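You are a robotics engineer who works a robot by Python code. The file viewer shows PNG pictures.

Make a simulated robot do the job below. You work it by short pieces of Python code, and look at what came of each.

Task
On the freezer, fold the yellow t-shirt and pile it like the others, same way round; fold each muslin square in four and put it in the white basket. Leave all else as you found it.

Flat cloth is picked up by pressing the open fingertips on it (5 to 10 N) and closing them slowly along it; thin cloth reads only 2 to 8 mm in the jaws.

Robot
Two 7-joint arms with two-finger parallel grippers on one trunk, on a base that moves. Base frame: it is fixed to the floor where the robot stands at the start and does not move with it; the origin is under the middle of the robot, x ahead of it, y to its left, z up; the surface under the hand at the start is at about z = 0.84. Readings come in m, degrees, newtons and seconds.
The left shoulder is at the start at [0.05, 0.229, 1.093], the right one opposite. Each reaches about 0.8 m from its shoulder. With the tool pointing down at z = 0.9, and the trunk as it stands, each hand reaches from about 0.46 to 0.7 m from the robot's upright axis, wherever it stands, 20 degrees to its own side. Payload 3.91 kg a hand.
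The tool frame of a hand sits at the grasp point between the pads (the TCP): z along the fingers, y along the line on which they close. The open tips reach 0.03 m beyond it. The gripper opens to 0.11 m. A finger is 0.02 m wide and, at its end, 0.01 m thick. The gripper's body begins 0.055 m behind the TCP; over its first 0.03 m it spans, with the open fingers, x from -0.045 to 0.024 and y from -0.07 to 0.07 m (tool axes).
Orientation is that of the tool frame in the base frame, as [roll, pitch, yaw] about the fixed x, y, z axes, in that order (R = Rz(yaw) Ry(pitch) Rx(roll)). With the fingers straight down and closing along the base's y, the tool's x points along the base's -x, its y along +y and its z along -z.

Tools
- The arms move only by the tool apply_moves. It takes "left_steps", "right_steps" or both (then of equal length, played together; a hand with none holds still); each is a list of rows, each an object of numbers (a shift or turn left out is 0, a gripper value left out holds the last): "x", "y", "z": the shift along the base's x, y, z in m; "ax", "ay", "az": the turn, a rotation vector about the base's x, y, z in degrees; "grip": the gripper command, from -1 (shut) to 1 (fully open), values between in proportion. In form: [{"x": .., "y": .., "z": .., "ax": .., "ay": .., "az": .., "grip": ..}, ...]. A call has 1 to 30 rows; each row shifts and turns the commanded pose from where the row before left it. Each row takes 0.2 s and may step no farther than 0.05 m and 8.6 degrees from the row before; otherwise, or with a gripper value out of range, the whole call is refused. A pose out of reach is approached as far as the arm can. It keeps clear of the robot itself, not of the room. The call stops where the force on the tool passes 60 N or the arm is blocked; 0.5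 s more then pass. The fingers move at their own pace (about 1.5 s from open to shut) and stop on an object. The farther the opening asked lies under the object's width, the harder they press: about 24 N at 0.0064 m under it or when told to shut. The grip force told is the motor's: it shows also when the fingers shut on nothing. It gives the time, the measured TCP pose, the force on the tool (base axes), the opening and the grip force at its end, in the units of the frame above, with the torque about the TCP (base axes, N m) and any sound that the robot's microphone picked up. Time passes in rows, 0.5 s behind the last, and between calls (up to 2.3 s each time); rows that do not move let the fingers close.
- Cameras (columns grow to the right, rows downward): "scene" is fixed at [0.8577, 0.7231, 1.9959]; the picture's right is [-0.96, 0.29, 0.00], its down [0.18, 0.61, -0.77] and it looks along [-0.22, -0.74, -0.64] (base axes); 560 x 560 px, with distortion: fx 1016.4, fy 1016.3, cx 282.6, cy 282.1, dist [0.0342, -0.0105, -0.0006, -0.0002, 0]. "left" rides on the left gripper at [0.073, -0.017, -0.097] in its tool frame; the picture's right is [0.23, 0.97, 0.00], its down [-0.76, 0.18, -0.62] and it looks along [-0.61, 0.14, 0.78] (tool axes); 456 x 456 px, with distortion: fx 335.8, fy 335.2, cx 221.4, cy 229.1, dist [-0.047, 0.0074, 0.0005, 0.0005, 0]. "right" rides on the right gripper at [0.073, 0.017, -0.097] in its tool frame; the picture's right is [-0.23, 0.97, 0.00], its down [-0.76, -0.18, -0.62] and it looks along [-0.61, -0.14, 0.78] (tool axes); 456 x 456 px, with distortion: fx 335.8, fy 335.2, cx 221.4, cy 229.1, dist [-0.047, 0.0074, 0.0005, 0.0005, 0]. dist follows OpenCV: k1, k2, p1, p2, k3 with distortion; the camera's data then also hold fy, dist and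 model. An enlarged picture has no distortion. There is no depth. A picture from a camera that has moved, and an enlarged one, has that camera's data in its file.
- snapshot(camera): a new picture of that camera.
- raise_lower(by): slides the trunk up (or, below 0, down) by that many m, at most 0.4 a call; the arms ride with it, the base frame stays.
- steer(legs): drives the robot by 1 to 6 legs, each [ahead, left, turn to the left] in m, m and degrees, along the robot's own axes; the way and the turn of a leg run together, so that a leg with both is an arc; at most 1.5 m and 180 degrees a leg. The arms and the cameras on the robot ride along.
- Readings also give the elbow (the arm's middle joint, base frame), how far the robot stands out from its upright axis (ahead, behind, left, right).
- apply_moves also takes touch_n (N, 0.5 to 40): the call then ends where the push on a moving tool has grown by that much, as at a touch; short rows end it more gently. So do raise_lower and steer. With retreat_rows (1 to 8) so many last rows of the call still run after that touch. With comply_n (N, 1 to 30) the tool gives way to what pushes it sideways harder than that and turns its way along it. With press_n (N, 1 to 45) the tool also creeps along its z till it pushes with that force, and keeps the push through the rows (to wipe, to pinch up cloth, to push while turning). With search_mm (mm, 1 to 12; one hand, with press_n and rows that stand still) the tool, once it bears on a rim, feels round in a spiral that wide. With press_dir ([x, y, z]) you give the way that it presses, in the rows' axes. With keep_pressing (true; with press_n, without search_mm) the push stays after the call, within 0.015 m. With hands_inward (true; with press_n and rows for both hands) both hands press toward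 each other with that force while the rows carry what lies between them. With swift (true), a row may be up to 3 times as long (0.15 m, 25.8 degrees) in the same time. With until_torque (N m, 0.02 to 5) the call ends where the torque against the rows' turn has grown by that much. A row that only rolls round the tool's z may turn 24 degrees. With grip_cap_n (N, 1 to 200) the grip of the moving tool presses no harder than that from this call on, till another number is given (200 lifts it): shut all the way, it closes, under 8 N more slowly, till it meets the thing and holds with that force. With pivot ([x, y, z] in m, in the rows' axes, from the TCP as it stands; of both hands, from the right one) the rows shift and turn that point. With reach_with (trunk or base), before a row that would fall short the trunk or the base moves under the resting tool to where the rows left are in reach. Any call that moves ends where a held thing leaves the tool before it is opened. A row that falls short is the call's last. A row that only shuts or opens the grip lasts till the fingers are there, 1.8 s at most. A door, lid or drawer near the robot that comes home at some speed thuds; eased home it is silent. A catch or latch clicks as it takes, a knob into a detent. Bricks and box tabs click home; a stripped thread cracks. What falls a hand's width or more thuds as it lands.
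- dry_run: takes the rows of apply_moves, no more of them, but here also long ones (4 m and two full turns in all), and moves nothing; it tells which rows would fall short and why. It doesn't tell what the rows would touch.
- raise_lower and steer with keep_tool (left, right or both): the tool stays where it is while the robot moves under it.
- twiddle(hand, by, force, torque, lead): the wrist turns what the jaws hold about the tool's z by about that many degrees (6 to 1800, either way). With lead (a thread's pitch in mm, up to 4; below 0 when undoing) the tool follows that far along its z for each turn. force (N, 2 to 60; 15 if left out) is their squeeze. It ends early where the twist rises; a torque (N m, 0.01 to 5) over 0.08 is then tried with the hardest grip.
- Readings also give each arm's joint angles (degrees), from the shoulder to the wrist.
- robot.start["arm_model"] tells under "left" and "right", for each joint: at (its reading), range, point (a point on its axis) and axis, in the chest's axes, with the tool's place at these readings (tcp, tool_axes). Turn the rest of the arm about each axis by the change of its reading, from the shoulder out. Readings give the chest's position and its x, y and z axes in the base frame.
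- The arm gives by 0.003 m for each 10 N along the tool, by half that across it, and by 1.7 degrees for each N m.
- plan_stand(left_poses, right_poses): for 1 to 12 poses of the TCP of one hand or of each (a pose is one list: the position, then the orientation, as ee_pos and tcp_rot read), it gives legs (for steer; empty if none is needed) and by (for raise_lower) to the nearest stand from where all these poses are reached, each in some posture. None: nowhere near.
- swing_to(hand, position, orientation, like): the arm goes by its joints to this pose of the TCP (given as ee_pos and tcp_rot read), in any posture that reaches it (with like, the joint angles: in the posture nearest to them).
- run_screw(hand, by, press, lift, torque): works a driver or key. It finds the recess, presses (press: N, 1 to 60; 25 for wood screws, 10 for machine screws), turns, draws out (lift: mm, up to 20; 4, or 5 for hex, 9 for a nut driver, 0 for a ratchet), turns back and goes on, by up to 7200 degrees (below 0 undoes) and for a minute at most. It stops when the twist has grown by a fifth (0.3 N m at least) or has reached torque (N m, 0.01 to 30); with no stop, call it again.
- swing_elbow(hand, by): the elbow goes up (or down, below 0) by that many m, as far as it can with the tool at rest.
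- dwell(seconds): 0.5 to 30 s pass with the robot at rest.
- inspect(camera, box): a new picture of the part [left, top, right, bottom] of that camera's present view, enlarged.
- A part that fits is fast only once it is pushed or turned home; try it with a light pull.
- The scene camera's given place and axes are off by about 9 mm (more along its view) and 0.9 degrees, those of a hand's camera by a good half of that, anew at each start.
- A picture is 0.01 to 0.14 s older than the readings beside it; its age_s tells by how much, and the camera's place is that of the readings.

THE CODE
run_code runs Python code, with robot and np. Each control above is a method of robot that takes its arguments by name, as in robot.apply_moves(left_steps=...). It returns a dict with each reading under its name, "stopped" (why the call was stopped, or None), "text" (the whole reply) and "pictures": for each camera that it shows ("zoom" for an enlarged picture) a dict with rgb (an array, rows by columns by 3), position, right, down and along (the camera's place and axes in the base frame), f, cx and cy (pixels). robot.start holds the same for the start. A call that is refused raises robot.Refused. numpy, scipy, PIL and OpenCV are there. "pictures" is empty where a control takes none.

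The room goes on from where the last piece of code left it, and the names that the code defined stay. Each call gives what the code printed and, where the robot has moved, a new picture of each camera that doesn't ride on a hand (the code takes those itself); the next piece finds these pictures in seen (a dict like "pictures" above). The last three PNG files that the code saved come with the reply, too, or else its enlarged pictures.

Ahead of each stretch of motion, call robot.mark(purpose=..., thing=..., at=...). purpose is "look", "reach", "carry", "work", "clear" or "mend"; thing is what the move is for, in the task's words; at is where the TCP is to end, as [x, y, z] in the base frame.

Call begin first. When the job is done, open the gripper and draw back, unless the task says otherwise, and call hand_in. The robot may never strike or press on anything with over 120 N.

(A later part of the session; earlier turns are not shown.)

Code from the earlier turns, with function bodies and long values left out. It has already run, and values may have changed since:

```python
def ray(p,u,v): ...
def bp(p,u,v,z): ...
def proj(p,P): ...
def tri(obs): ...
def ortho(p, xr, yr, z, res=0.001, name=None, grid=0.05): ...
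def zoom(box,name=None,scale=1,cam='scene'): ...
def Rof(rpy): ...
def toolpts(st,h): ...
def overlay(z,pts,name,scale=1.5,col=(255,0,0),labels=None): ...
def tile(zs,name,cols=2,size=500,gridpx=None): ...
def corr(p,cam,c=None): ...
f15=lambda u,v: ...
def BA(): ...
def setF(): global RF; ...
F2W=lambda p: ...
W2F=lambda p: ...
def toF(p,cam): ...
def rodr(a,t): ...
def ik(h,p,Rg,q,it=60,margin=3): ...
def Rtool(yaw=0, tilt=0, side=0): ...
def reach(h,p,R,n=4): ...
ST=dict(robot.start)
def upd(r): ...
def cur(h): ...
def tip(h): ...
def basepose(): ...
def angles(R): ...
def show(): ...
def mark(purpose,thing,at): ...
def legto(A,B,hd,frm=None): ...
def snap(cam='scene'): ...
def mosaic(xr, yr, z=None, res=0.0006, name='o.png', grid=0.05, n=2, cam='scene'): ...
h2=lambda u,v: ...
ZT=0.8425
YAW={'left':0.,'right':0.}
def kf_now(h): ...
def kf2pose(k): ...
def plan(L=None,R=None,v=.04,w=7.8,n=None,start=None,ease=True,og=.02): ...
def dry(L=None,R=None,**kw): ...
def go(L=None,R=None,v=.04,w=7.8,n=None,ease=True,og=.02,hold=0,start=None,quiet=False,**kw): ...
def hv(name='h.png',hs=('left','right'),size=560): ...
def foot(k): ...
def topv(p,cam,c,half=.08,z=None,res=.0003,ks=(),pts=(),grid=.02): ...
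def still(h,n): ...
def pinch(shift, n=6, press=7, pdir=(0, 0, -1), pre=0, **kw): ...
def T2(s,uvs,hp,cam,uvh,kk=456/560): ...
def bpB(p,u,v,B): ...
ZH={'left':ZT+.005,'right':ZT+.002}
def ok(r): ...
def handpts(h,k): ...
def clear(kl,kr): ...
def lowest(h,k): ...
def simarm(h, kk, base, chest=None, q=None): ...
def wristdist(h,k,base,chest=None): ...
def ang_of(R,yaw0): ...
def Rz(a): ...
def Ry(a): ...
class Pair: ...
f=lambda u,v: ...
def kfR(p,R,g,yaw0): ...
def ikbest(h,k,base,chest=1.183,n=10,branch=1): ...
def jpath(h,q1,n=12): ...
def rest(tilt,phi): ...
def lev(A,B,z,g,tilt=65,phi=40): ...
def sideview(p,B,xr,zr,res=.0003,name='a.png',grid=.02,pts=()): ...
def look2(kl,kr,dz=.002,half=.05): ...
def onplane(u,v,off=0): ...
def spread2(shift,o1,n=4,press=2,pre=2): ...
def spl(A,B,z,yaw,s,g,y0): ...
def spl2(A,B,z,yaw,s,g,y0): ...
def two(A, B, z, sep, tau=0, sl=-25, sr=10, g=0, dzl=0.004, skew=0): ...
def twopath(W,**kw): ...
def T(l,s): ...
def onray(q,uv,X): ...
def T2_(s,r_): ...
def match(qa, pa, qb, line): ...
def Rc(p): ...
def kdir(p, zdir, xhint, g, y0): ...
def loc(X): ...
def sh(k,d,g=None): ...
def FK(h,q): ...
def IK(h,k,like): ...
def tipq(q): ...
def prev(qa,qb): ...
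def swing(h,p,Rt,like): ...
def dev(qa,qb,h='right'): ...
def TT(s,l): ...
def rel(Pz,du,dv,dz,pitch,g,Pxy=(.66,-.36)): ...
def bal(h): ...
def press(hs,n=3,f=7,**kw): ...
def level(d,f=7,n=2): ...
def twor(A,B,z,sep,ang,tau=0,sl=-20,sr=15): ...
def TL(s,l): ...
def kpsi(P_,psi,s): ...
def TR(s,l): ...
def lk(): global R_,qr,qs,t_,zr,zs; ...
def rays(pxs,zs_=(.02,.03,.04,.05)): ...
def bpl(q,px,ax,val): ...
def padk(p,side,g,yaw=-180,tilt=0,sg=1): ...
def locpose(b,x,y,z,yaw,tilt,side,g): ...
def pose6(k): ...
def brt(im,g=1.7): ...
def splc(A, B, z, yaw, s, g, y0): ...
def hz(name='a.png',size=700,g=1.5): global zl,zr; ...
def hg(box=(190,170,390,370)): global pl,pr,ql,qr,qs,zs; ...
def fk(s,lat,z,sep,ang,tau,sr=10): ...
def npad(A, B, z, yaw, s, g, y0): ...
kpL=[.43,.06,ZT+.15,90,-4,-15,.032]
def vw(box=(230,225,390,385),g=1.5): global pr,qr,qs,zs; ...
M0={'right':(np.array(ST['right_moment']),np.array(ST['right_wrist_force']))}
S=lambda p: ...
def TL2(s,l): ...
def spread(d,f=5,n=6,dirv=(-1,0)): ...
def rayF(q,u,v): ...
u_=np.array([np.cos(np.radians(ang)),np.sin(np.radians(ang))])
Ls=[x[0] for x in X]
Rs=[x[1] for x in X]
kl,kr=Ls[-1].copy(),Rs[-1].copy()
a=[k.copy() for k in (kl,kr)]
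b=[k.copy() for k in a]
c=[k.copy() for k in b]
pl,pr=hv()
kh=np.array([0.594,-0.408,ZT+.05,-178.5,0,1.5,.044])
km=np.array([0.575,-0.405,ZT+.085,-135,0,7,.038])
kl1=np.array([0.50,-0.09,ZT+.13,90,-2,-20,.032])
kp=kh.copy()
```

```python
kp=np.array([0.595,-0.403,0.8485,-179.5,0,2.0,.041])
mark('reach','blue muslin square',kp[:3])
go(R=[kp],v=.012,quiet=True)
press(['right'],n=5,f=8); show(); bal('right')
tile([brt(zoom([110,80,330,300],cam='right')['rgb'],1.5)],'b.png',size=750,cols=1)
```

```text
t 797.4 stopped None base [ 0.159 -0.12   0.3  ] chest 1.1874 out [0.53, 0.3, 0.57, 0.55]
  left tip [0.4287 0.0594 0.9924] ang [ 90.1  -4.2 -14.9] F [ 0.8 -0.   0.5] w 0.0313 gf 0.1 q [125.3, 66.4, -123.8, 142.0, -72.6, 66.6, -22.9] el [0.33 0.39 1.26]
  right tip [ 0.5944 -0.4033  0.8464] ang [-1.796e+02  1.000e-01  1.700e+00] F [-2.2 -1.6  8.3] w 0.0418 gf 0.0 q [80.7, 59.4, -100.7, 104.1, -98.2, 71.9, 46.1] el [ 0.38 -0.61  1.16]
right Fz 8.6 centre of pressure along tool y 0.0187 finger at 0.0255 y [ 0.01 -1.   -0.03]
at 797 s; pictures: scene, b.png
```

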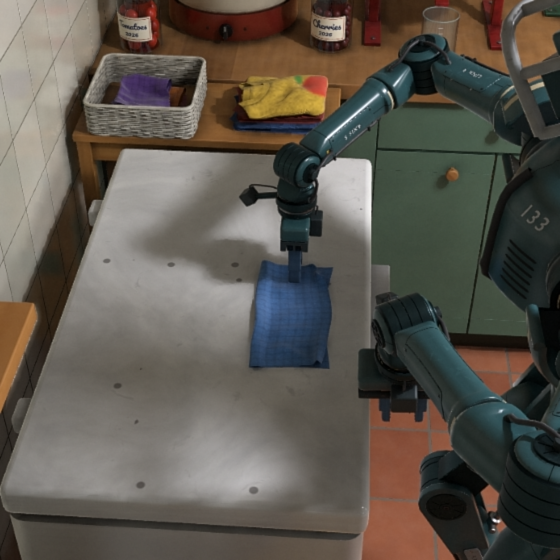

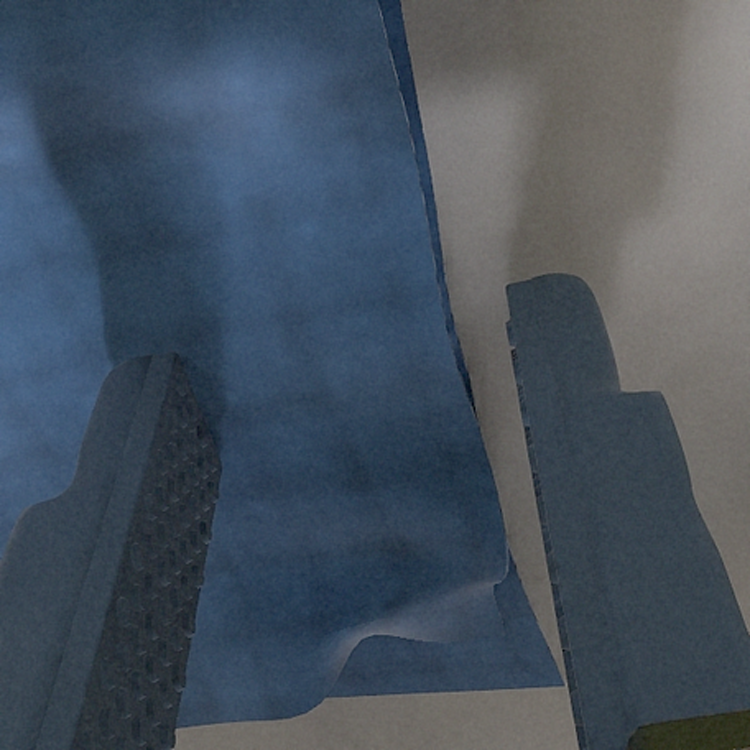

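```python
mark('work','blue muslin square',tip('right'))
level({'right':0.7},f=8,n=2); show()
```

```text
right Fz 8.2 centre of pressure along tool y -0.0276 finger at 0.0255 y [ 0.01 -1.   -0.02]
t 798.2 stopped None base [ 0.159 -0.12   0.3  ] chest 1.1874 out [0.53, 0.3, 0.57, 0.55]
  left tip [0.4289 0.0592 0.9926] ang [ 90.1  -4.2 -14.9] F [ 0.5 -0.   0.4] w 0.0313 gf 0.0 q [125.3, 66.4, -123.8, 142.0, -72.5, 66.7, -22.9] el [0.33 0.39 1.26]
  right tip [ 0.5947 -0.4028  0.8463] ang [-179.7    0.2    1.4] F [-1.3 -1.9  7.9] w 0.0416 gf 0.2 q [80.8, 59.2, -100.8, 104.2, -98.6, 72.0, 46.5] el [ 0.39 -0.61  1.16]
at 798 s; pictures: scene
```

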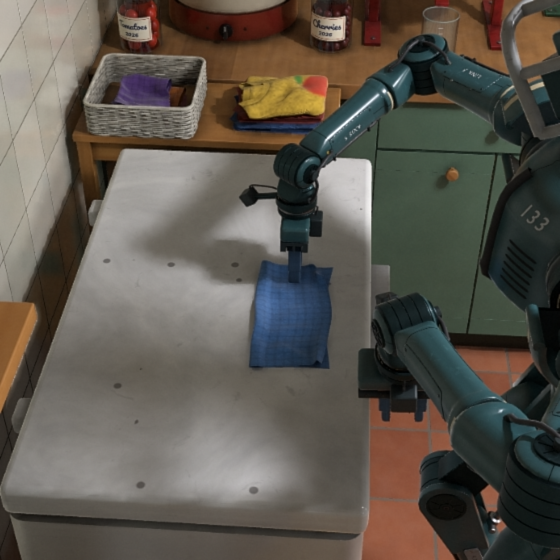

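```python
level({'right':-0.55},f=8,n=2); show()
```

```text
right Fz 8.8 centre of pressure along tool y 0.0098 finger at 0.0255 y [ 0.   -1.   -0.03]
t 799.0 stopped None base [ 0.159 -0.12   0.3  ] chest 1.1874 out [0.54, 0.3, 0.57, 0.55]
  left tip [0.4288 0.0594 0.9927] ang [ 90.1  -4.2 -14.9] F [ 0.7 -0.1  0.4] w 0.0313 gf 0.1 q [125.3, 66.4, -123.8, 142.0, -72.5, 66.7, -22.9] el [0.33 0.39 1.26]
  right tip [ 0.5949 -0.4027  0.8463] ang [-1.798e+02 -1.000e-01  1.600e+00] F [-1.9 -1.4  8.5] w 0.0416 gf 0.2 q [80.7, 59.1, -100.6, 103.8, -98.1, 72.1, 46.2] el [ 0.39 -0.6   1.16]
at 799 s; pictures: scene
```

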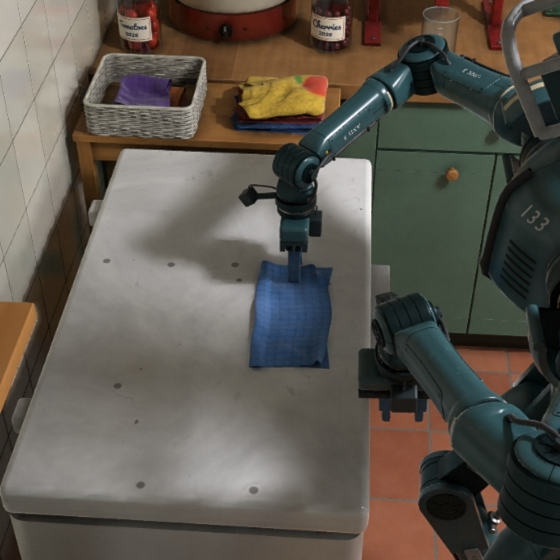

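```python
mark('work','blue muslin square',tip('right')+[0,.017,0])
pinch({'right':(0,.017)},n=8,press=8)
r=upd(robot.apply_moves(right_steps=[dict(grip=-1)],grip_cap_n=20)); show()
k=kf_now('right'); k[2]+=.022; k[1]+=.002; k[5]=0
go(R=[k],v=.012,hold=1)
zs=zoom((230,230,390,390)); qs=toF(zs,'scene')
tile([brt(zs['rgb'],1.5),brt(zoom([110,80,330,300],cam='right')['rgb'],1.5)],'a.png',size=800)
```

```text
t 801.2 stopped None base [ 0.159 -0.12   0.3  ] chest 1.1874 out [0.54, 0.3, 0.57, 0.54]
  left tip [0.429  0.0592 0.9927] ang [ 90.1  -4.2 -14.9] F [0.6 0.3 0.5] w 0.0313 gf 0.1 q [125.4, 66.4, -123.8, 142.0, -72.5, 66.7, -22.9] el [0.33 0.39 1.26]
  right tip [ 0.5959 -0.3861  0.8466] ang [-179.6    0.3    2. ] F [-0.  -2.5  8.1] w 0.0068 gf 10.6 q [80.4, 57.4, -100.2, 104.6, -98.8, 72.0, 48.6] el [ 0.39 -0.6   1.15]
t 801.9 stopped None base [ 0.159 -0.12   0.3  ] chest 1.1874 out [0.54, 0.3, 0.57, 0.54]
  left tip [0.429  0.0593 0.9927] ang [ 90.1  -4.2 -14.9] F [0.6 0.2 0.4] w 0.0313 gf 0.0 q [125.4, 66.4, -123.8, 142.0, -72.5, 66.7, -22.9] el [0.33 0.39 1.26]
  right tip [ 0.5958 -0.385   0.8467] ang [-1.797e+02  1.000e-01  2.000e+00] F [-0.2 -2.   7.7] w 0.0061 gf 19.8 q [80.4, 57.2, -100.2, 104.4, -98.5, 72.2, 48.7] el [ 0.39 -0.6   1.15]
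t 803.0 stopped None base [ 0.159 -0.12   0.3  ] chest 1.1876 out [0.54, 0.3, 0.57, 0.54]
  left tip [0.4294 0.0592 0.9927] ang [ 90.1  -4.2 -14.9] F [0.7 0.2 0.6] w 0.0313 gf 0.1 q [125.4, 66.4, -123.8, 142.0, -72.5, 66.7, -22.9] el [0.33 0.39 1.26]
  right tip [ 0.5951 -0.3838  0.8647] ang [-179.4    0.    -0.4] F [ 0.  -0.4 -0.5] w 0.0059 gf 19.5 q [82.6, 56.6, -99.7, 106.1, -98.7, 76.3, 50.6] el [ 0.4  -0.6   1.16]
at 803 s; pictures: scene, a.png
```

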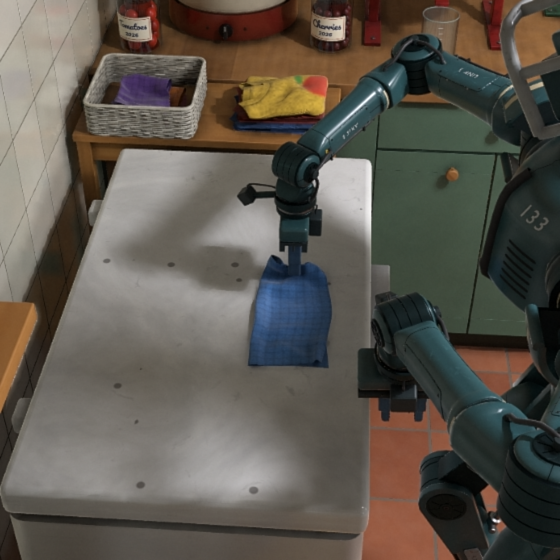

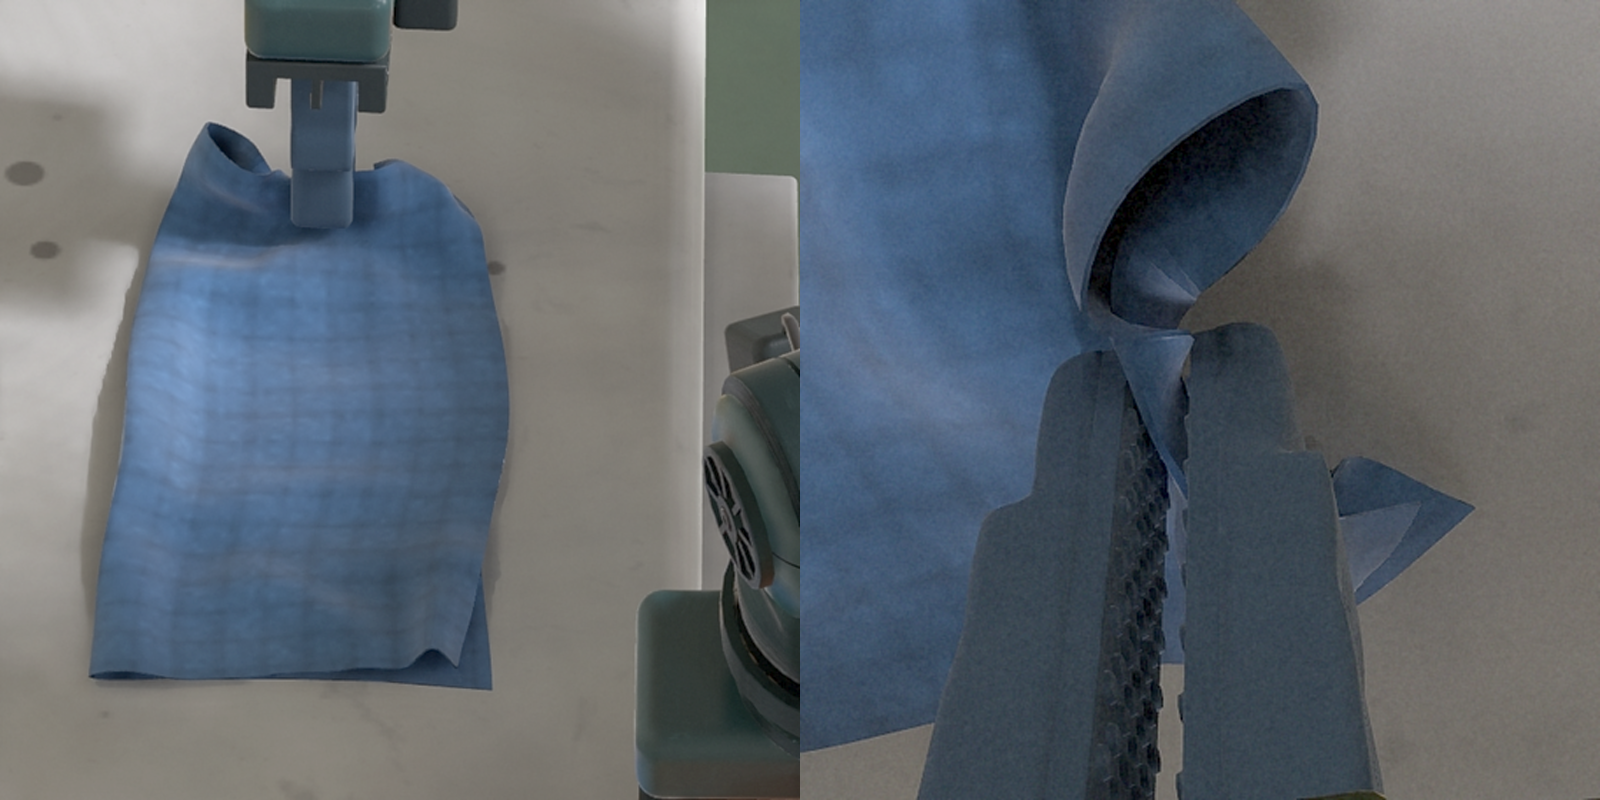

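```python
c1=bpl(qs,(90*.7,679*.7),2,ZT+.002); c2=bpl(qs,(492*.7,688*.7),2,ZT+.002); print(c1,c2)
Bl=-0.171
P=[(0.595,-0.373,.05,-6),(0.594,-0.337,.078,-19),(0.593,-0.295,.081,-32),(0.592,-0.264,.076,-42),(0.591,-0.235,.056,-48),(0.590,-0.220,.038,-50),(0.590,Bl-.040,.025,-50)]
Rs=[np.array([a,b,ZT+z,-179,0,s,0]) for a,b,z,s in P]
print([round(clear(kf_now('left'),k),3) for k in Rs]); dry(None,Rs)
```

```text
[ 0.65816016 -0.16209132  0.8445    ] [ 0.53009141 -0.16758826  0.8445    ]
[np.float64(0.312), np.float64(0.233), np.float64(0.159), np.float64(0.119), np.float64(0.102), np.float64(0.092), np.float64(0.091)]
N 9 every row is in reach
at 803 s; pictures: scene
```

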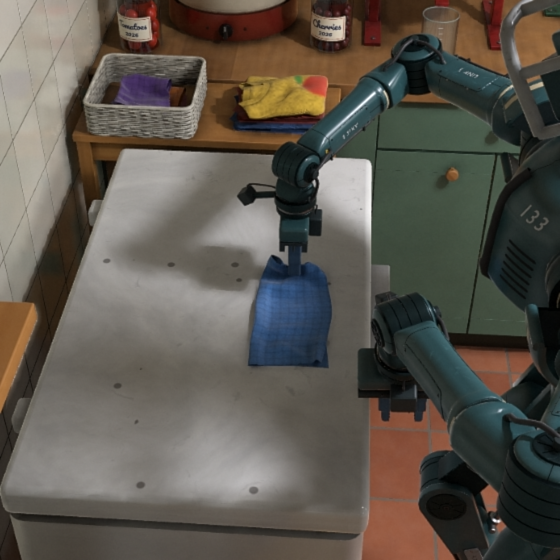

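```python
Bl=-0.168
P=[(0.595,-0.373,.05,-6),(0.595,-0.337,.078,-19),(0.594,-0.295,.081,-32),(0.5935,-0.263,.076,-42),(0.593,-0.233,.056,-48),(0.5925,-0.218,.038,-50)]
Rs=[np.array([a,b,ZT+z,-179,0,s,0]) for a,b,z,s in P]
mark('work','blue muslin square',Rs[-1][:3])
go(R=Rs,v=.018,w=6,hold=1)
vw((230,230,390,390))
```

```text
t 806.3 stopped None base [ 0.159 -0.12   0.3  ] chest 1.1881 out [0.53, 0.3, 0.57, 0.3]
  left tip [0.4294 0.059  0.9926] ang [ 90.1  -4.3 -14.9] F [0.3 0.3 0.5] w 0.0313 gf 0.0 q [125.3, 66.4, -123.8, 142.0, -72.6, 66.6, -22.9] el [0.33 0.39 1.26]
  right tip [ 0.5922 -0.2182  0.8797] ang [-1.789e+02 -1.000e-01 -4.950e+01] F [-0.1 -0.6 -0.4] w 0.0029 gf 24.5 q [90.4, -6.4, -123.6, 74.0, -89.1, 106.5, 77.9] el [ 0.52 -0.3   1.18]
at 806 s; pictures: scene, a.png
```

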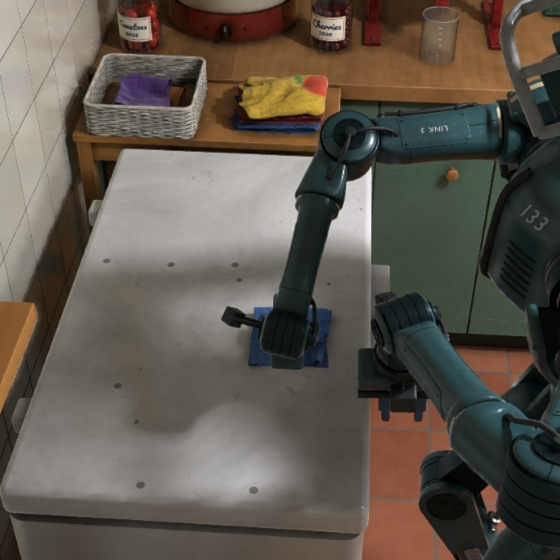

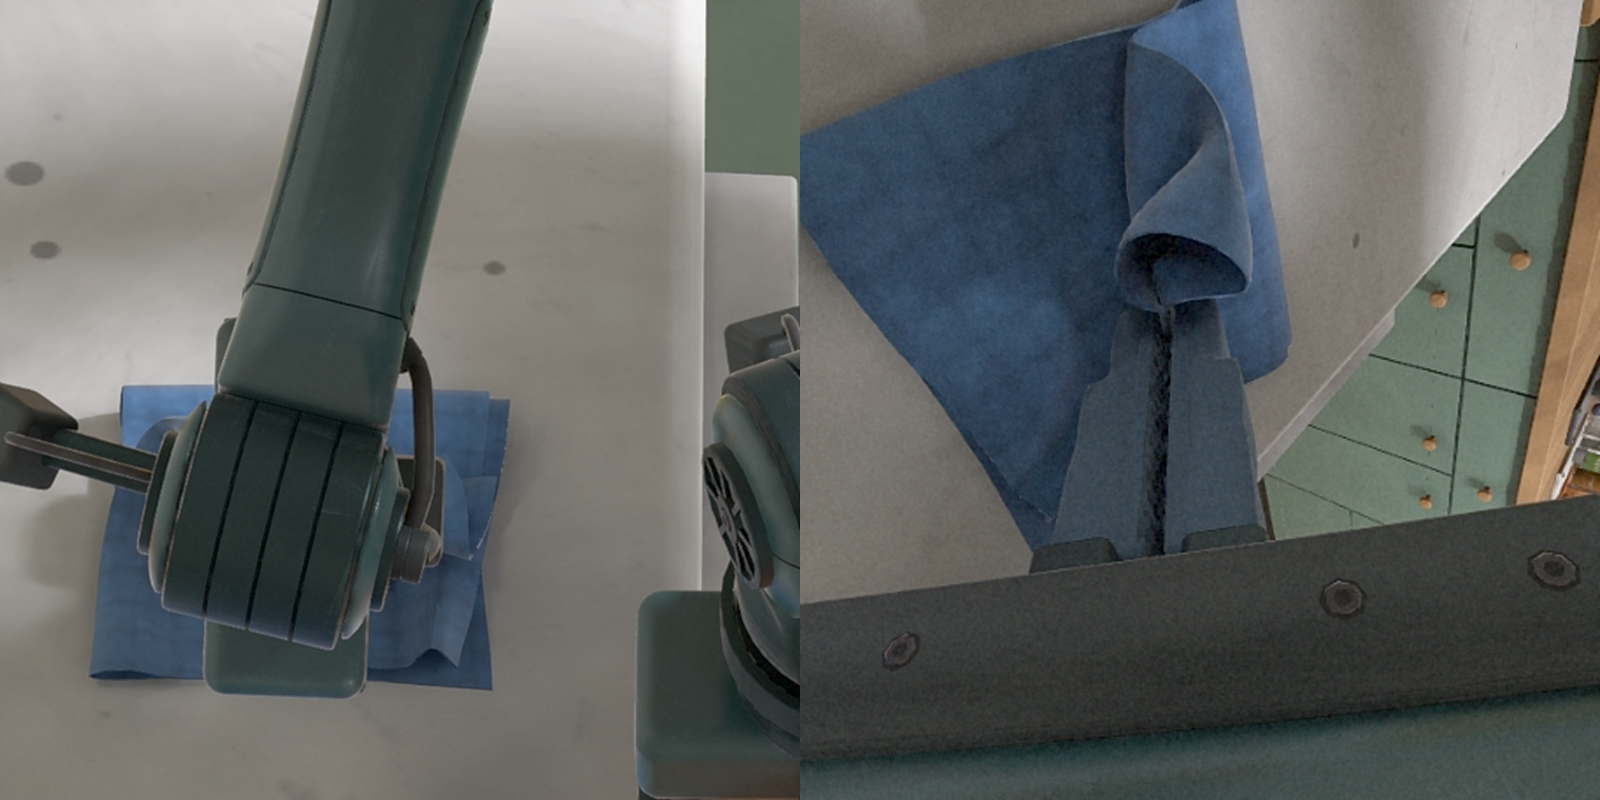

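```python
k0=np.array([0.5925,Bl-.038,ZT+.025,-179,0,-50,0])
y=kf2pose(k0)[1][:,1]; print(y)
k1=k0.copy(); k1[:3]+=.017*y; k1[6]=.034
k2=k1.copy(); k2[1]+=.028; k2[2]+=.002
k3=k2.copy(); k3[1]+=.018; k3[2]+=.02; k3[5]=-42
k4=np.array([0.593,-0.19,ZT+.10,-179,0,-22,.04])
k5=np.array([0.594,-0.262,ZT+.085,-179,0,0,.044])
print([round(clear(kf_now('left'),k),3) for k in (k0,k1,k2,k3,k4,k5)])
mark('work','blue muslin square',k0[:3])
go(R=[k0],v=.012,quiet=True)
mark('clear','blue muslin square',k3[:3])
go(R=[k1],n=4,quiet=True,grip_cap_n=200)
go(R=[k2,k3],v=.014,quiet=True)
mark('reach','blue muslin square',k5[:3])
go(R=[k4,k5],v=.03,hold=1)
vw((230,260,390,420))
tile([brt(topv(pr,'right',(0.594,-0.235),half=.09,z=ZH['right']+.006,res=.00025,grid=.02),1.4)],'b.png',size=750,cols=1)
```

```text
[ 0.01745241 -0.64268971  0.76592777]
[np.float64(0.089), np.float64(0.092), np.float64(0.072), np.float64(0.064), np.float64(0.102), np.float64(0.218)]
t 811.8 stopped None base [ 0.159 -0.12   0.3  ] chest 1.1878 out [0.53, 0.3, 0.57, 0.47]
  left tip [0.4294 0.0591 0.9925] ang [ 90.1  -4.3 -14.9] F [0.1 0.3 0.3] w 0.0313 gf 0.0 q [125.3, 66.5, -123.8, 142.0, -72.6, 66.6, -22.9] el [0.33 0.39 1.26]
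  right tip [ 0.5937 -0.2628  0.9272] ang [-1.791e+02 -2.000e-01 -1.000e-01] F [ 0.  -0.6 -0.5] w 0.0423 gf 0.0 q [97.7, 38.4, -107.0, 107.2, -87.6, 76.7, 67.0] el [ 0.47 -0.53  1.22]
at 812 s; pictures: scene, a.png, b.png
```

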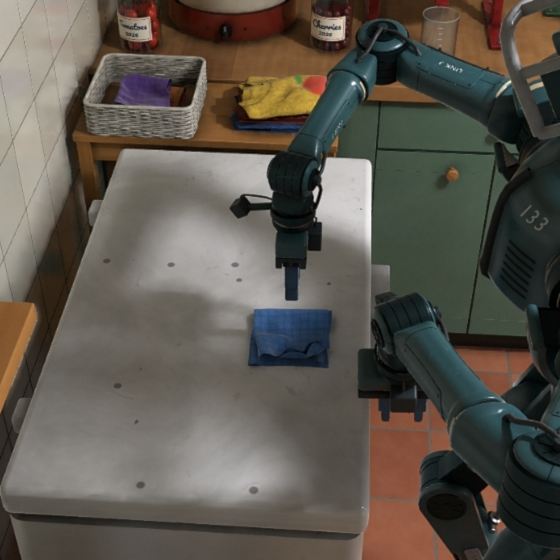

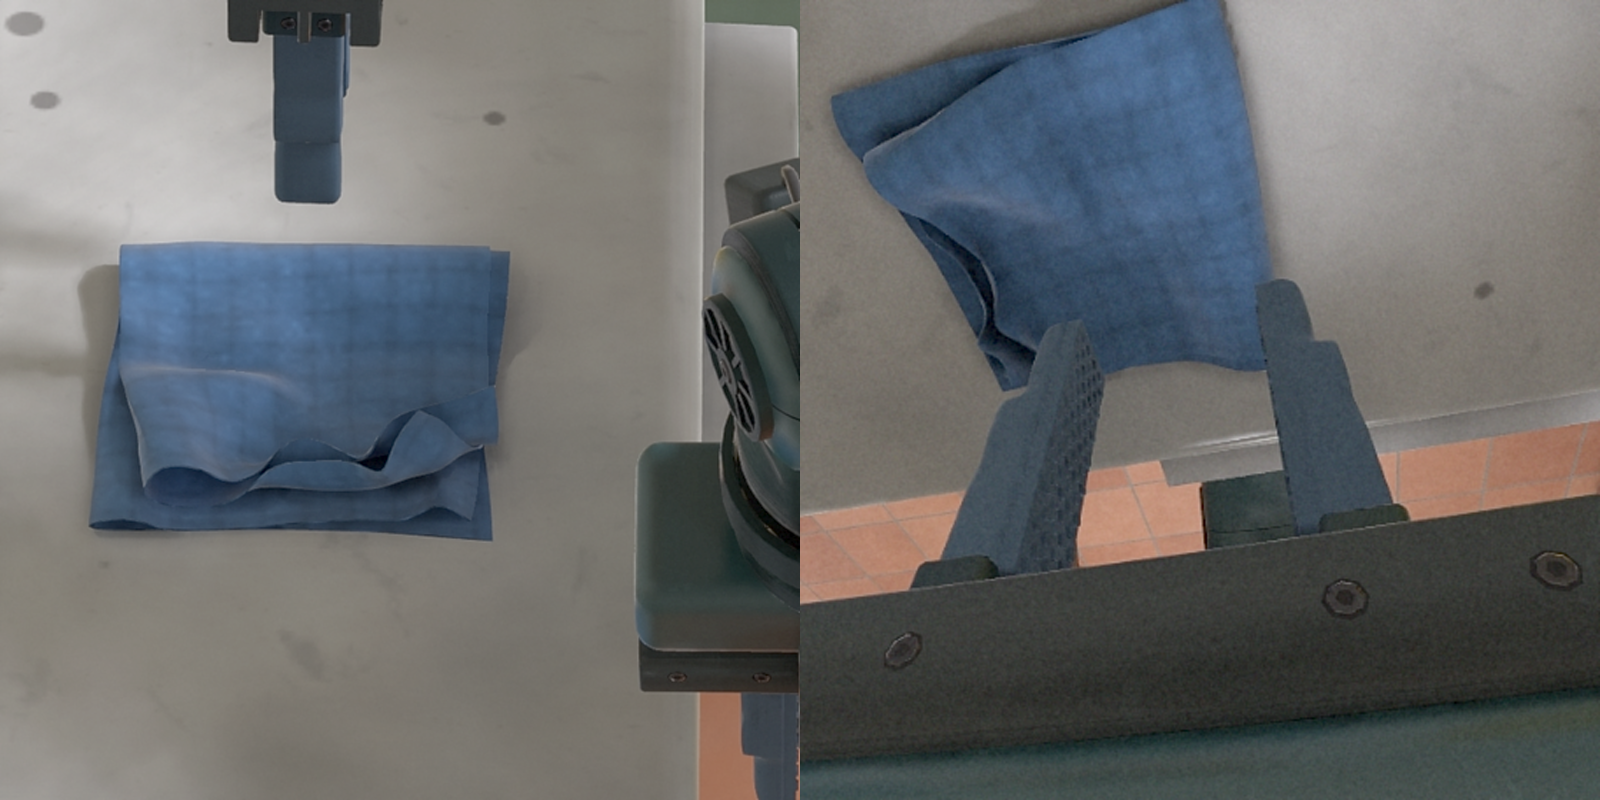

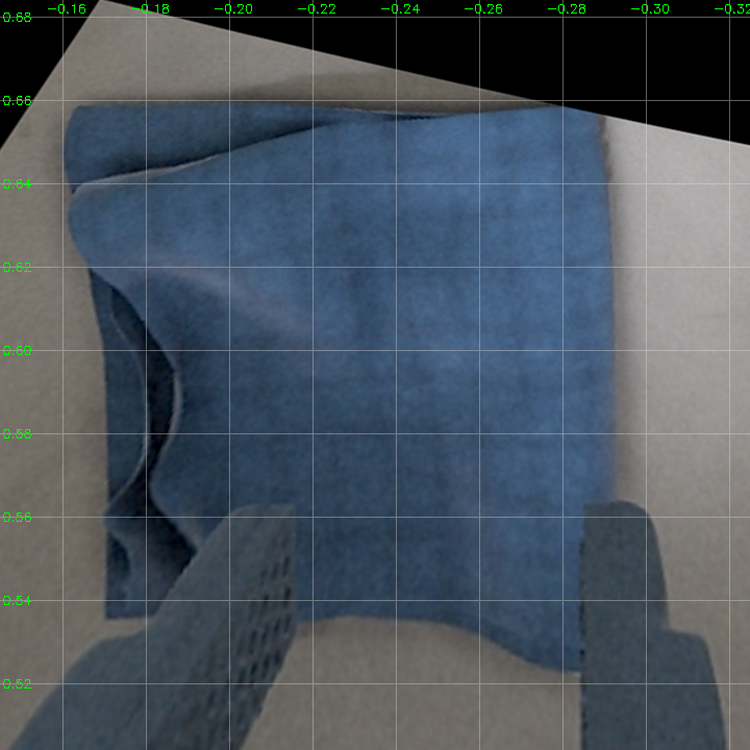

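```python
kp=np.array([0.595,-0.2765,0.8495,-179.5,0,2.9,.044])
k1=kp.copy(); k1[2]+=.028
mark('reach','blue muslin square',kp[:3])
go(R=[k1],v=.025,hold=2,quiet=True)
M0['right']=(np.array(ST['right_moment']),np.array(ST['right_wrist_force']))
pr=snap('right')
tile([brt(topv(pr,'right',(0.594,-0.265),half=.06,z=ZH['right']+.008,res=.0002,grid=.01,ks=[kp]),1.4)],'b.png',size=750,cols=1)
```

```text
at 813 s; pictures: scene, b.png
```

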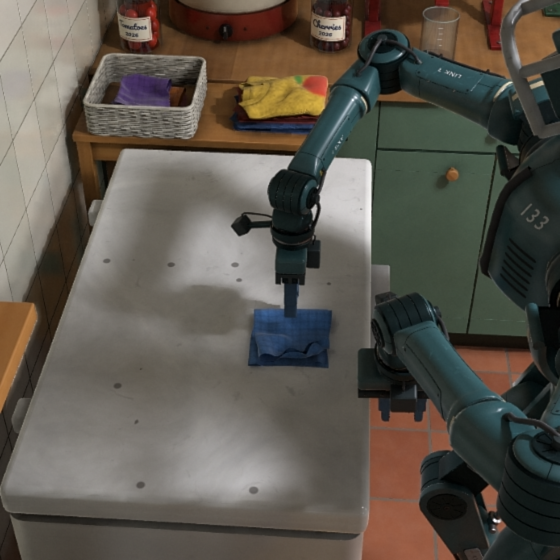

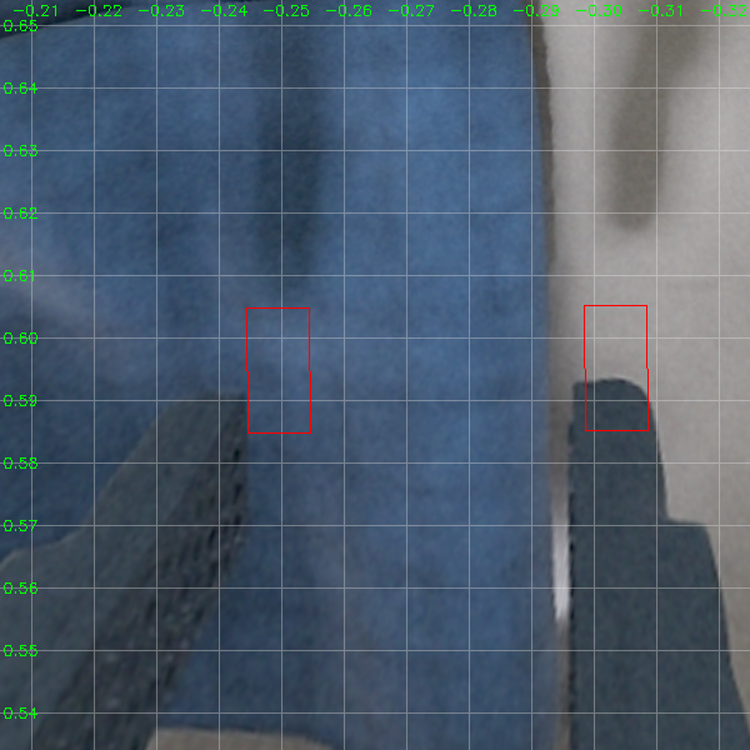

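```python
kp[1]=-0.2785
go(R=[kp],v=.012,quiet=True)
press(['right'],n=4,f=8); show(); bal('right')
tile([brt(zoom([110,80,330,300],cam='right')['rgb'],1.5)],'b.png',size=750,cols=1)
```

```text
t 815.2 stopped None base [ 0.159 -0.12   0.3  ] chest 1.1896 out [0.54, 0.3, 0.57, 0.48]
  left tip [0.4289 0.0592 0.9925] ang [ 90.1  -4.2 -14.9] F [0.2 0.2 0.2] w 0.0313 gf 0.0 q [125.1, 66.4, -124.0, 142.0, -73.0, 66.4, -22.8] el [0.33 0.39 1.26]
  right tip [ 0.5951 -0.2785  0.8467] ang [-1.795e+02  1.000e-01  2.600e+00] F [-1.6 -1.9  8.4] w 0.0421 gf 0.0 q [88.7, 40.2, -111.3, 103.9, -95.5, 66.5, 64.5] el [ 0.46 -0.53  1.18]
right Fz 8.8 centre of pressure along tool y 0.0067 finger at 0.027 y [ 0.01 -1.   -0.05]
at 815 s; pictures: scene, b.png
```

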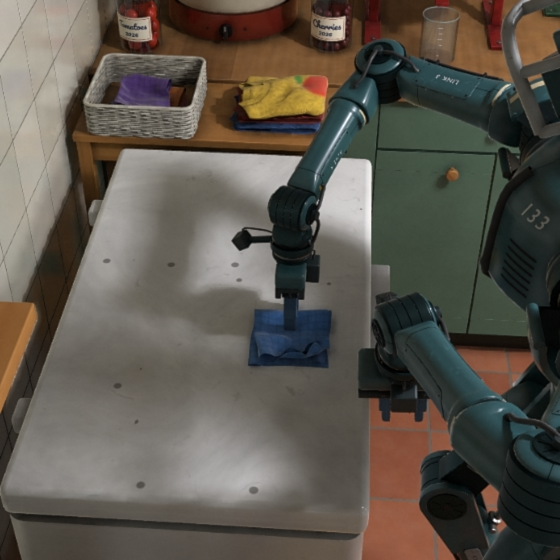

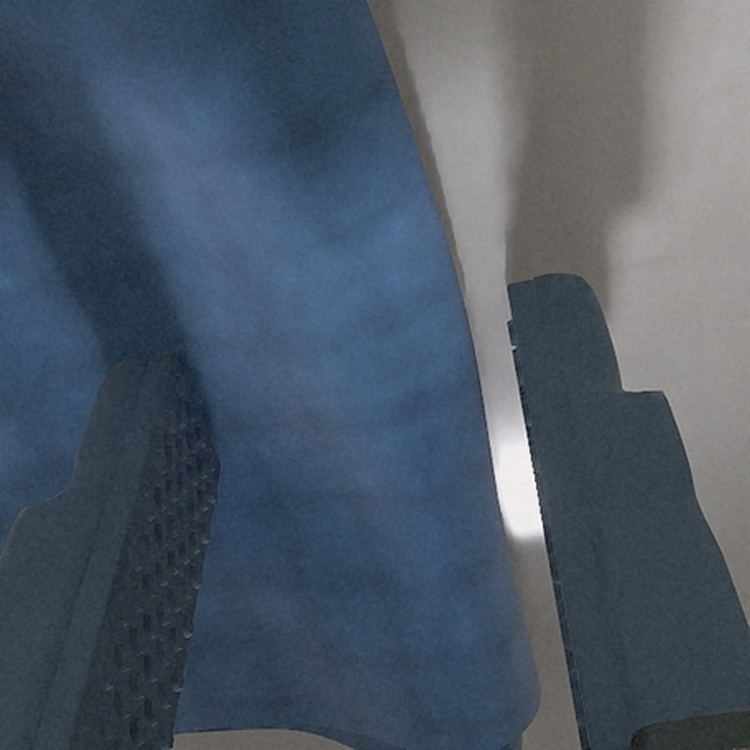

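```python
mark('work','blue muslin square',tip('right')+[0,.018,0])
pinch({'right':(0,.018)},n=8,press=8)
r=upd(robot.apply_moves(right_steps=[dict(grip=-1)],grip_cap_n=20)); show()
hz()
```

```text
t 817.7 stopped None base [ 0.159 -0.12   0.3  ] chest 1.1895 out [0.54, 0.3, 0.57, 0.47]
  left tip [0.4289 0.0591 0.9927] ang [ 90.1  -4.2 -14.9] F [ 0.1 -0.1  0.3] w 0.0313 gf 0.1 q [125.1, 66.4, -124.0, 142.0, -72.9, 66.4, -22.8] el [0.33 0.39 1.26]
  right tip [ 0.5968 -0.2606  0.8474] ang [-179.7    0.6    2.8] F [ 0.  -2.3  7.5] w 0.0029 gf 24.0 q [88.3, 37.6, -110.6, 103.3, -95.9, 66.6, 66.9] el [ 0.47 -0.52  1.17]
t 818.0 stopped None base [ 0.159 -0.12   0.3  ] chest 1.1895 out [0.54, 0.3, 0.57, 0.47]
  left tip [0.429  0.0592 0.9927] ang [ 90.1  -4.2 -14.9] F [ 0.2 -0.   0.3] w 0.0313 gf 0.0 q [125.1, 66.4, -124.0, 142.0, -72.9, 66.4, -22.8] el [0.33 0.39 1.26]
  right tip [ 0.5968 -0.2606  0.8474] ang [-179.7    0.6    2.8] F [-0.1 -2.3  7.6] w 0.0029 gf 24.0 q [88.3, 37.6, -110.6, 103.3, -96.0, 66.6, 66.9] el [ 0.47 -0.52  1.17]
at 818 s; pictures: scene, a.png
```

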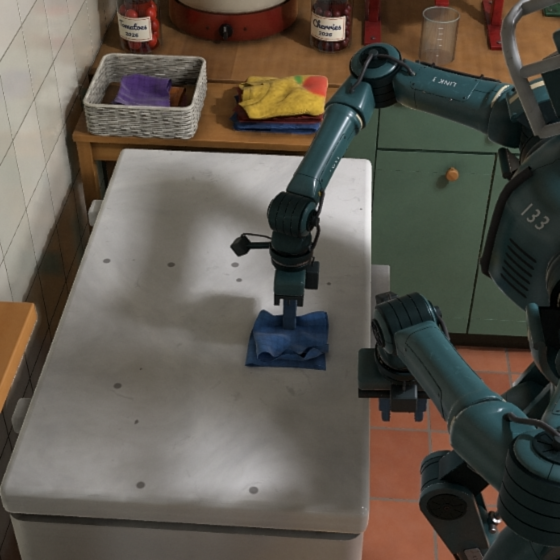

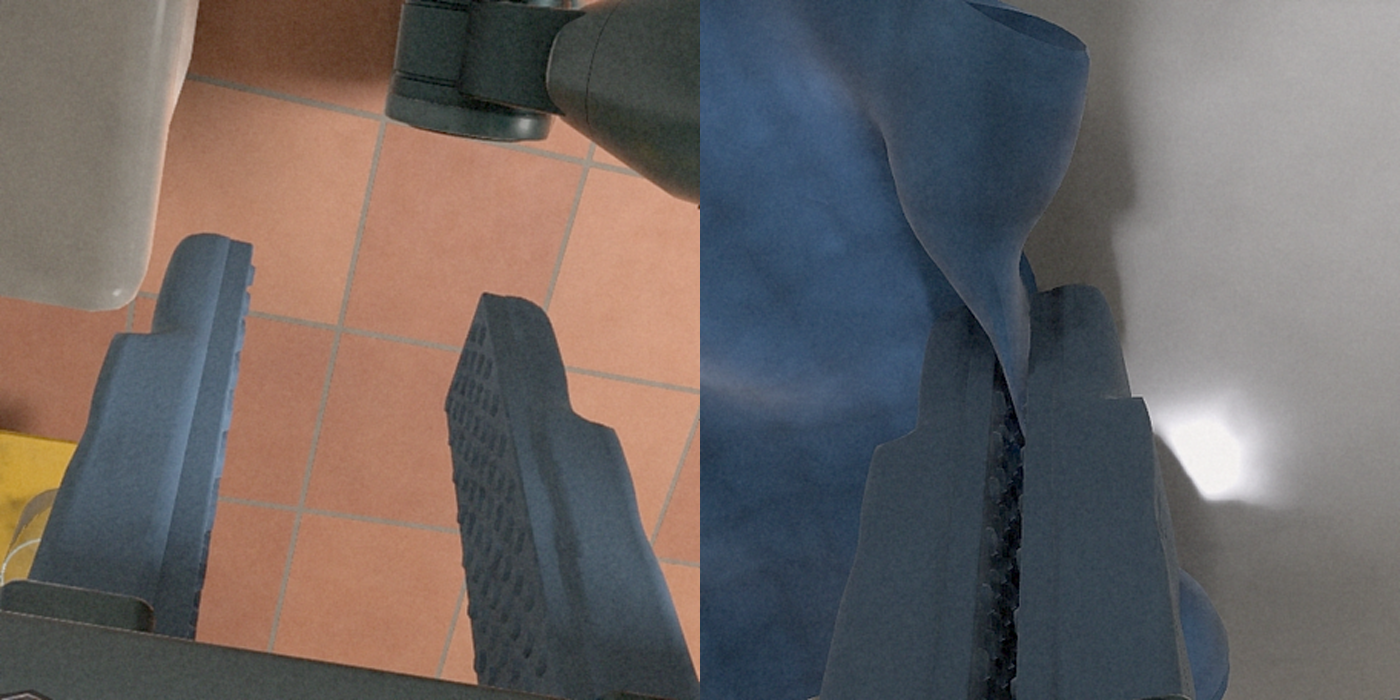

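```python
k=kf_now('right')
k1=k.copy(); k1[1]+=.004; k1[2]=ZT+.05; k1[4]=0; k1[5]=1
k2=k1.copy(); k2[1]+=.008; k2[2]=ZT+.15; k2[5]=0
mark('carry','blue muslin square',k2[:3])
go(R=[k1,k2],v=.02,hold=1)
vw((220,200,380,360))
```

```text
t 820.2 stopped None base [ 0.159 -0.12   0.3  ] chest 1.1885 out [0.54, 0.3, 0.57, 0.46]
  left tip [0.4294 0.059  0.9926] ang [ 90.1  -4.3 -14.9] F [ 0.2 -0.   0.3] w 0.0313 gf 0.0 q [125.3, 66.4, -123.9, 142.0, -72.7, 66.6, -22.9] el [0.33 0.39 1.26]
  right tip [ 0.5952 -0.249   0.9885] ang [-1.795e+02 -3.000e-01  1.000e-01] F [ 0.3 -0.5 -0.4] w 0.0025 gf 24.5 q [103.0, 36.8, -102.4, 106.2, -80.9, 82.8, 67.5] el [ 0.47 -0.52  1.24]
at 820 s; pictures: scene, a.png
```

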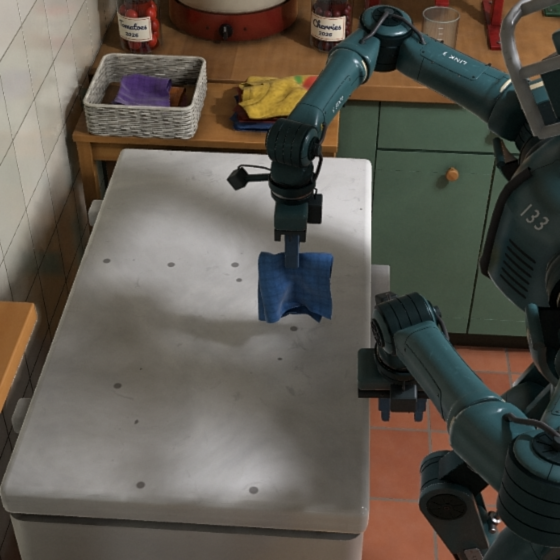

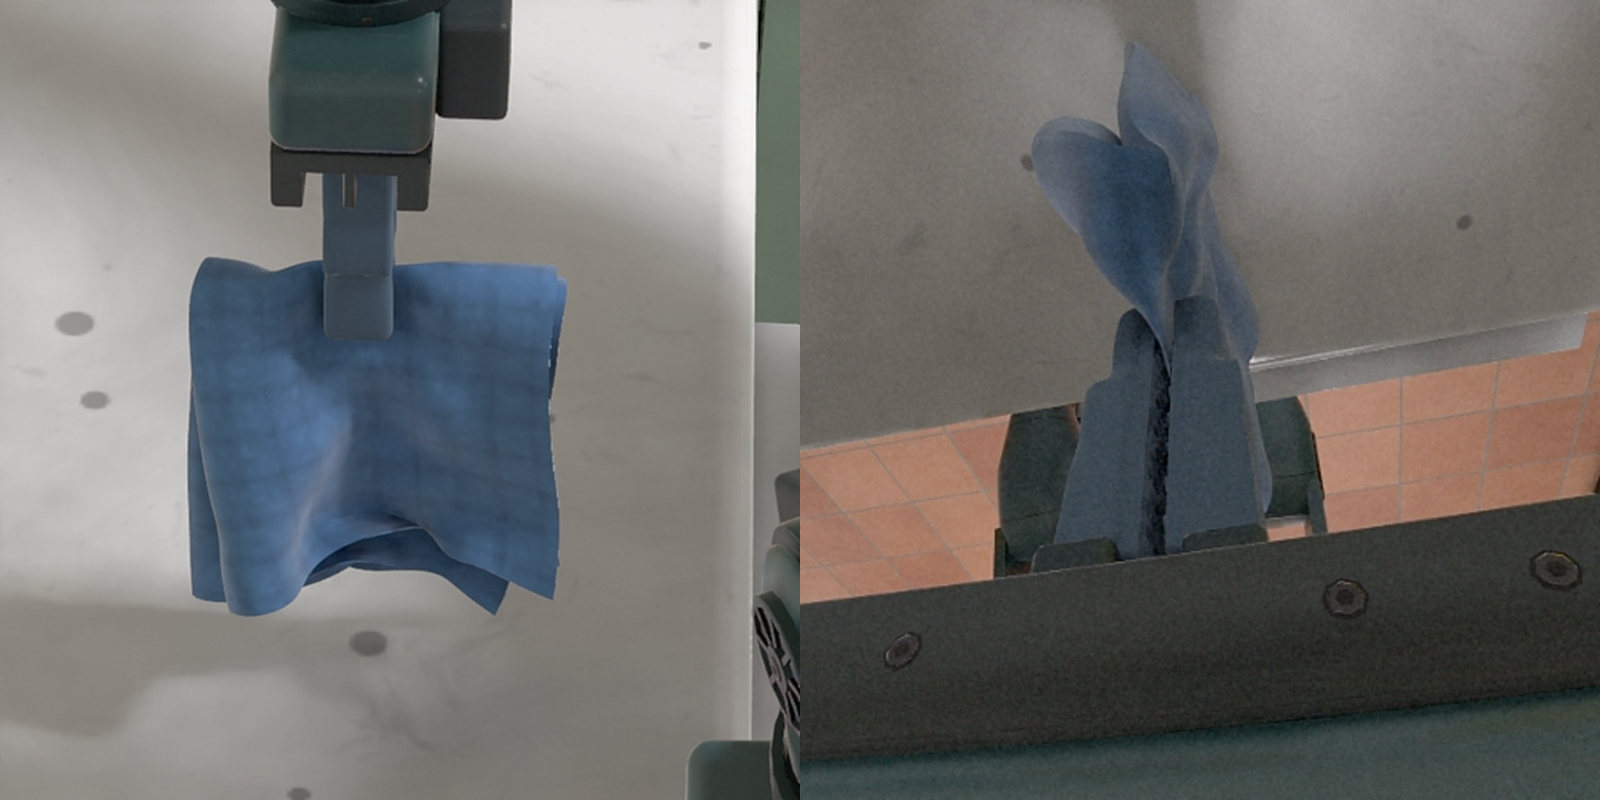

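```python
b0=basepose(); leg=legto(0.155,-0.757,55); print(b0,leg)
t=tip('right'); e=np.r_[np.array([0.155,-0.757])+(Rz(55-b0[2])@np.r_[t[:2]-b0[:2],0])[:2],t[2]]; print(e)
mark('carry','blue muslin square',e)
r=upd(robot.steer(legs=[leg])); b1=basepose()
for h in YAW: YAW[h]+=b1[2]-b0[2]
show(); print(r['stopped']); print(kf_now('right'),kf_now('left'))
vw((70,10,230,170))
```

```text
[ 0.15876269 -0.11975887  0.3       ] [-0.31072354558783905, -0.5846737904070072, 54.7]
[ 0.51271926 -0.47546185  0.98850046]
t 825.9 stopped None base [ 0.16  -0.761 54.8  ] chest 1.1884 out [0.53, 0.3, 0.57, 0.46]
  left tip [ 0.1696 -0.4388  0.9929] ang [143.1   9.6 -12.2] F [0.2 0.3 0.2] w 0.0313 gf 0.1 q [125.2, 66.4, -123.9, 142.0, -72.7, 66.5, -22.8] el [-0.16 -0.33  1.26]
  right tip [ 0.5165 -0.4824  0.9882] ang [-1.251e+02 -3.000e-01 -1.000e-01] F [ 0.5 -0.2 -0.6] w 0.0025 gf 23.6 q [103.0, 36.8, -102.4, 106.3, -80.9, 82.8, 67.6] el [ 0.66 -0.74  1.24]
None
[   0.51647414   -0.48235042    0.98820059 -125.10014097   -0.33613128
   -0.13044384    0.        ] [ 1.69648160e-01 -4.38765686e-01  9.92886574e-01  1.43122973e+02
  9.61174812e+00 -1.21763013e+01  3.20000000e-02]
at 826 s; pictures: scene, a.png
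```

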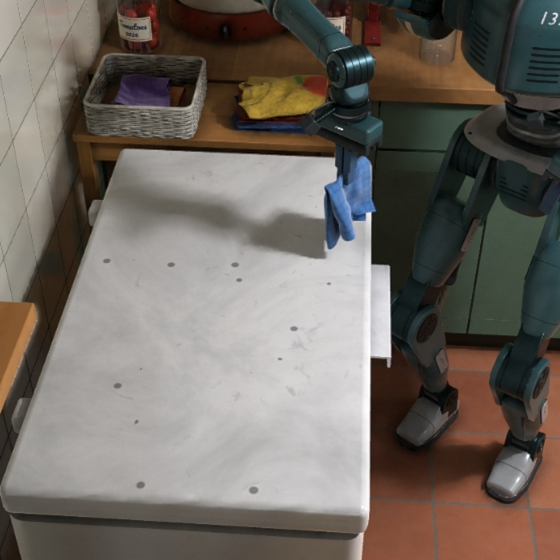

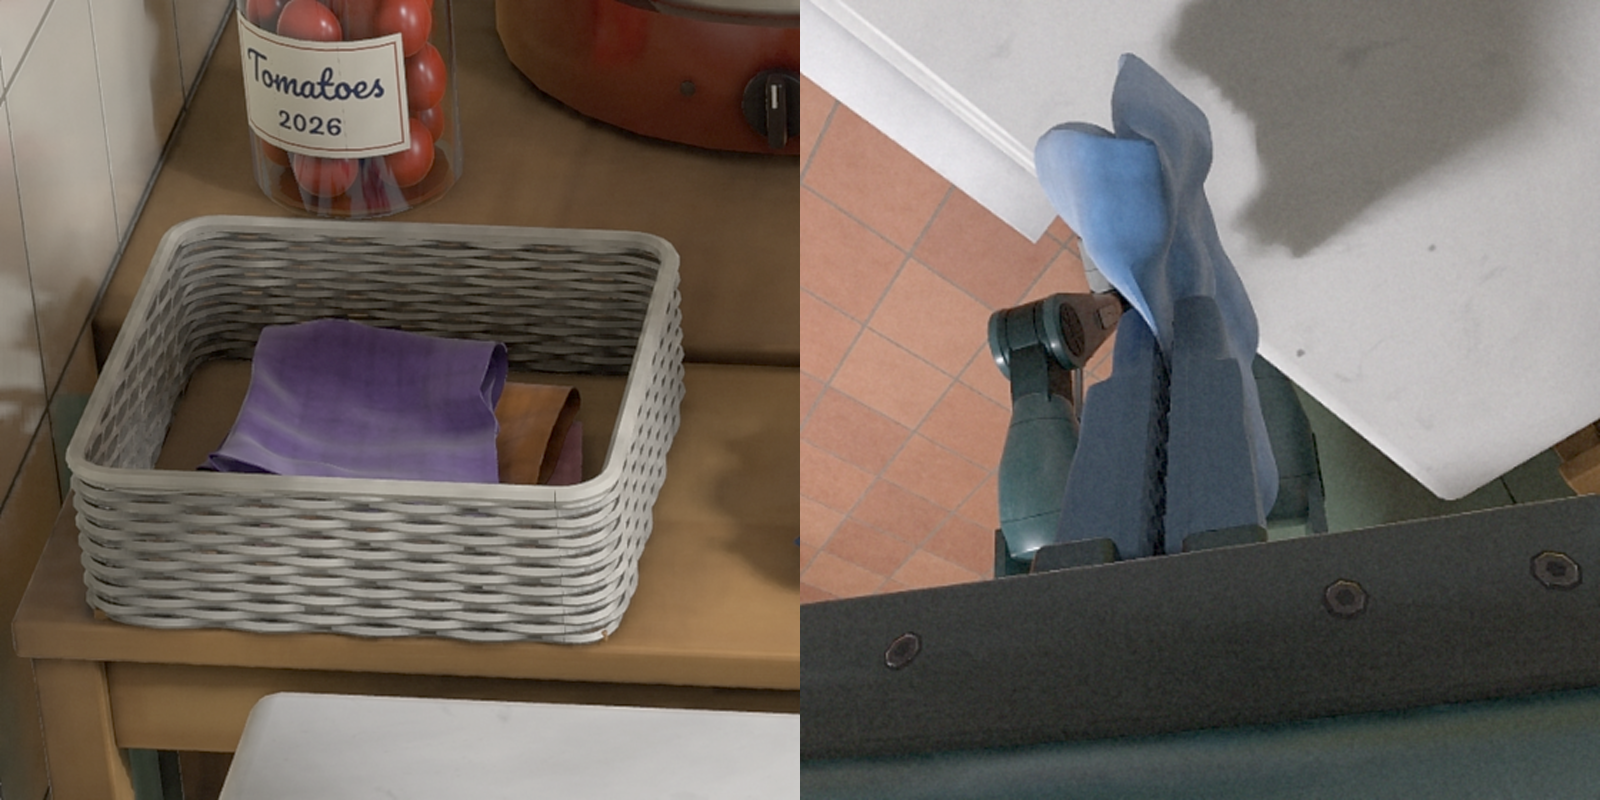

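```python
P=[(0.77,-0.635,.16,-160,3,3),(0.935,-0.78,.158,-180,8,8),(0.947,-0.865,.148,-180,9,12),(0.948,-0.92,.122,-180,10,18)]
Rs=[np.array([a,b,ZT+z,y,t,s,0]) for a,b,z,y,t,s in P]
P2=[(0.947,-0.955,.099,-180,11,20),(0.945,-0.977,.072,-180,12,20),(0.945,-0.99,.055,-180,12,18)]
Rs2=[np.array([a,b,ZT+z,y,t,s,0]) for a,b,z,y,t,s in P2]
r=dry(None,Rs+Rs2)
if 'every row' in r['text']:
    mark('carry','blue muslin square',Rs2[-1][:3])
    go(R=Rs,v=.028,hold=1)
    vw((70,10,230,170))
```

```text
N 21 every row is in reach
t 832.1 stopped None base [ 0.16  -0.761 54.8  ] chest 1.188 out [0.35, 0.3, 0.57, 0.84]
  left tip [ 0.1693 -0.4384  0.9928] ang [143.1   9.6 -12.3] F [0.2 0.3 0.2] w 0.0313 gf 0.1 q [125.3, 66.4, -123.9, 142.0, -72.6, 66.6, -22.9] el [-0.16 -0.33  1.26]
  right tip [ 0.9472 -0.9202  0.9644] ang [-179.9    9.9   18. ] F [ 0.5 -0.5 -0.5] w 0.0025 gf 23.9 q [103.4, 98.1, -103.7, 58.9, -76.6, 74.4, 15.0] el [ 0.61 -1.05  1.18]
at 832 s; pictures: scene, a.png
```

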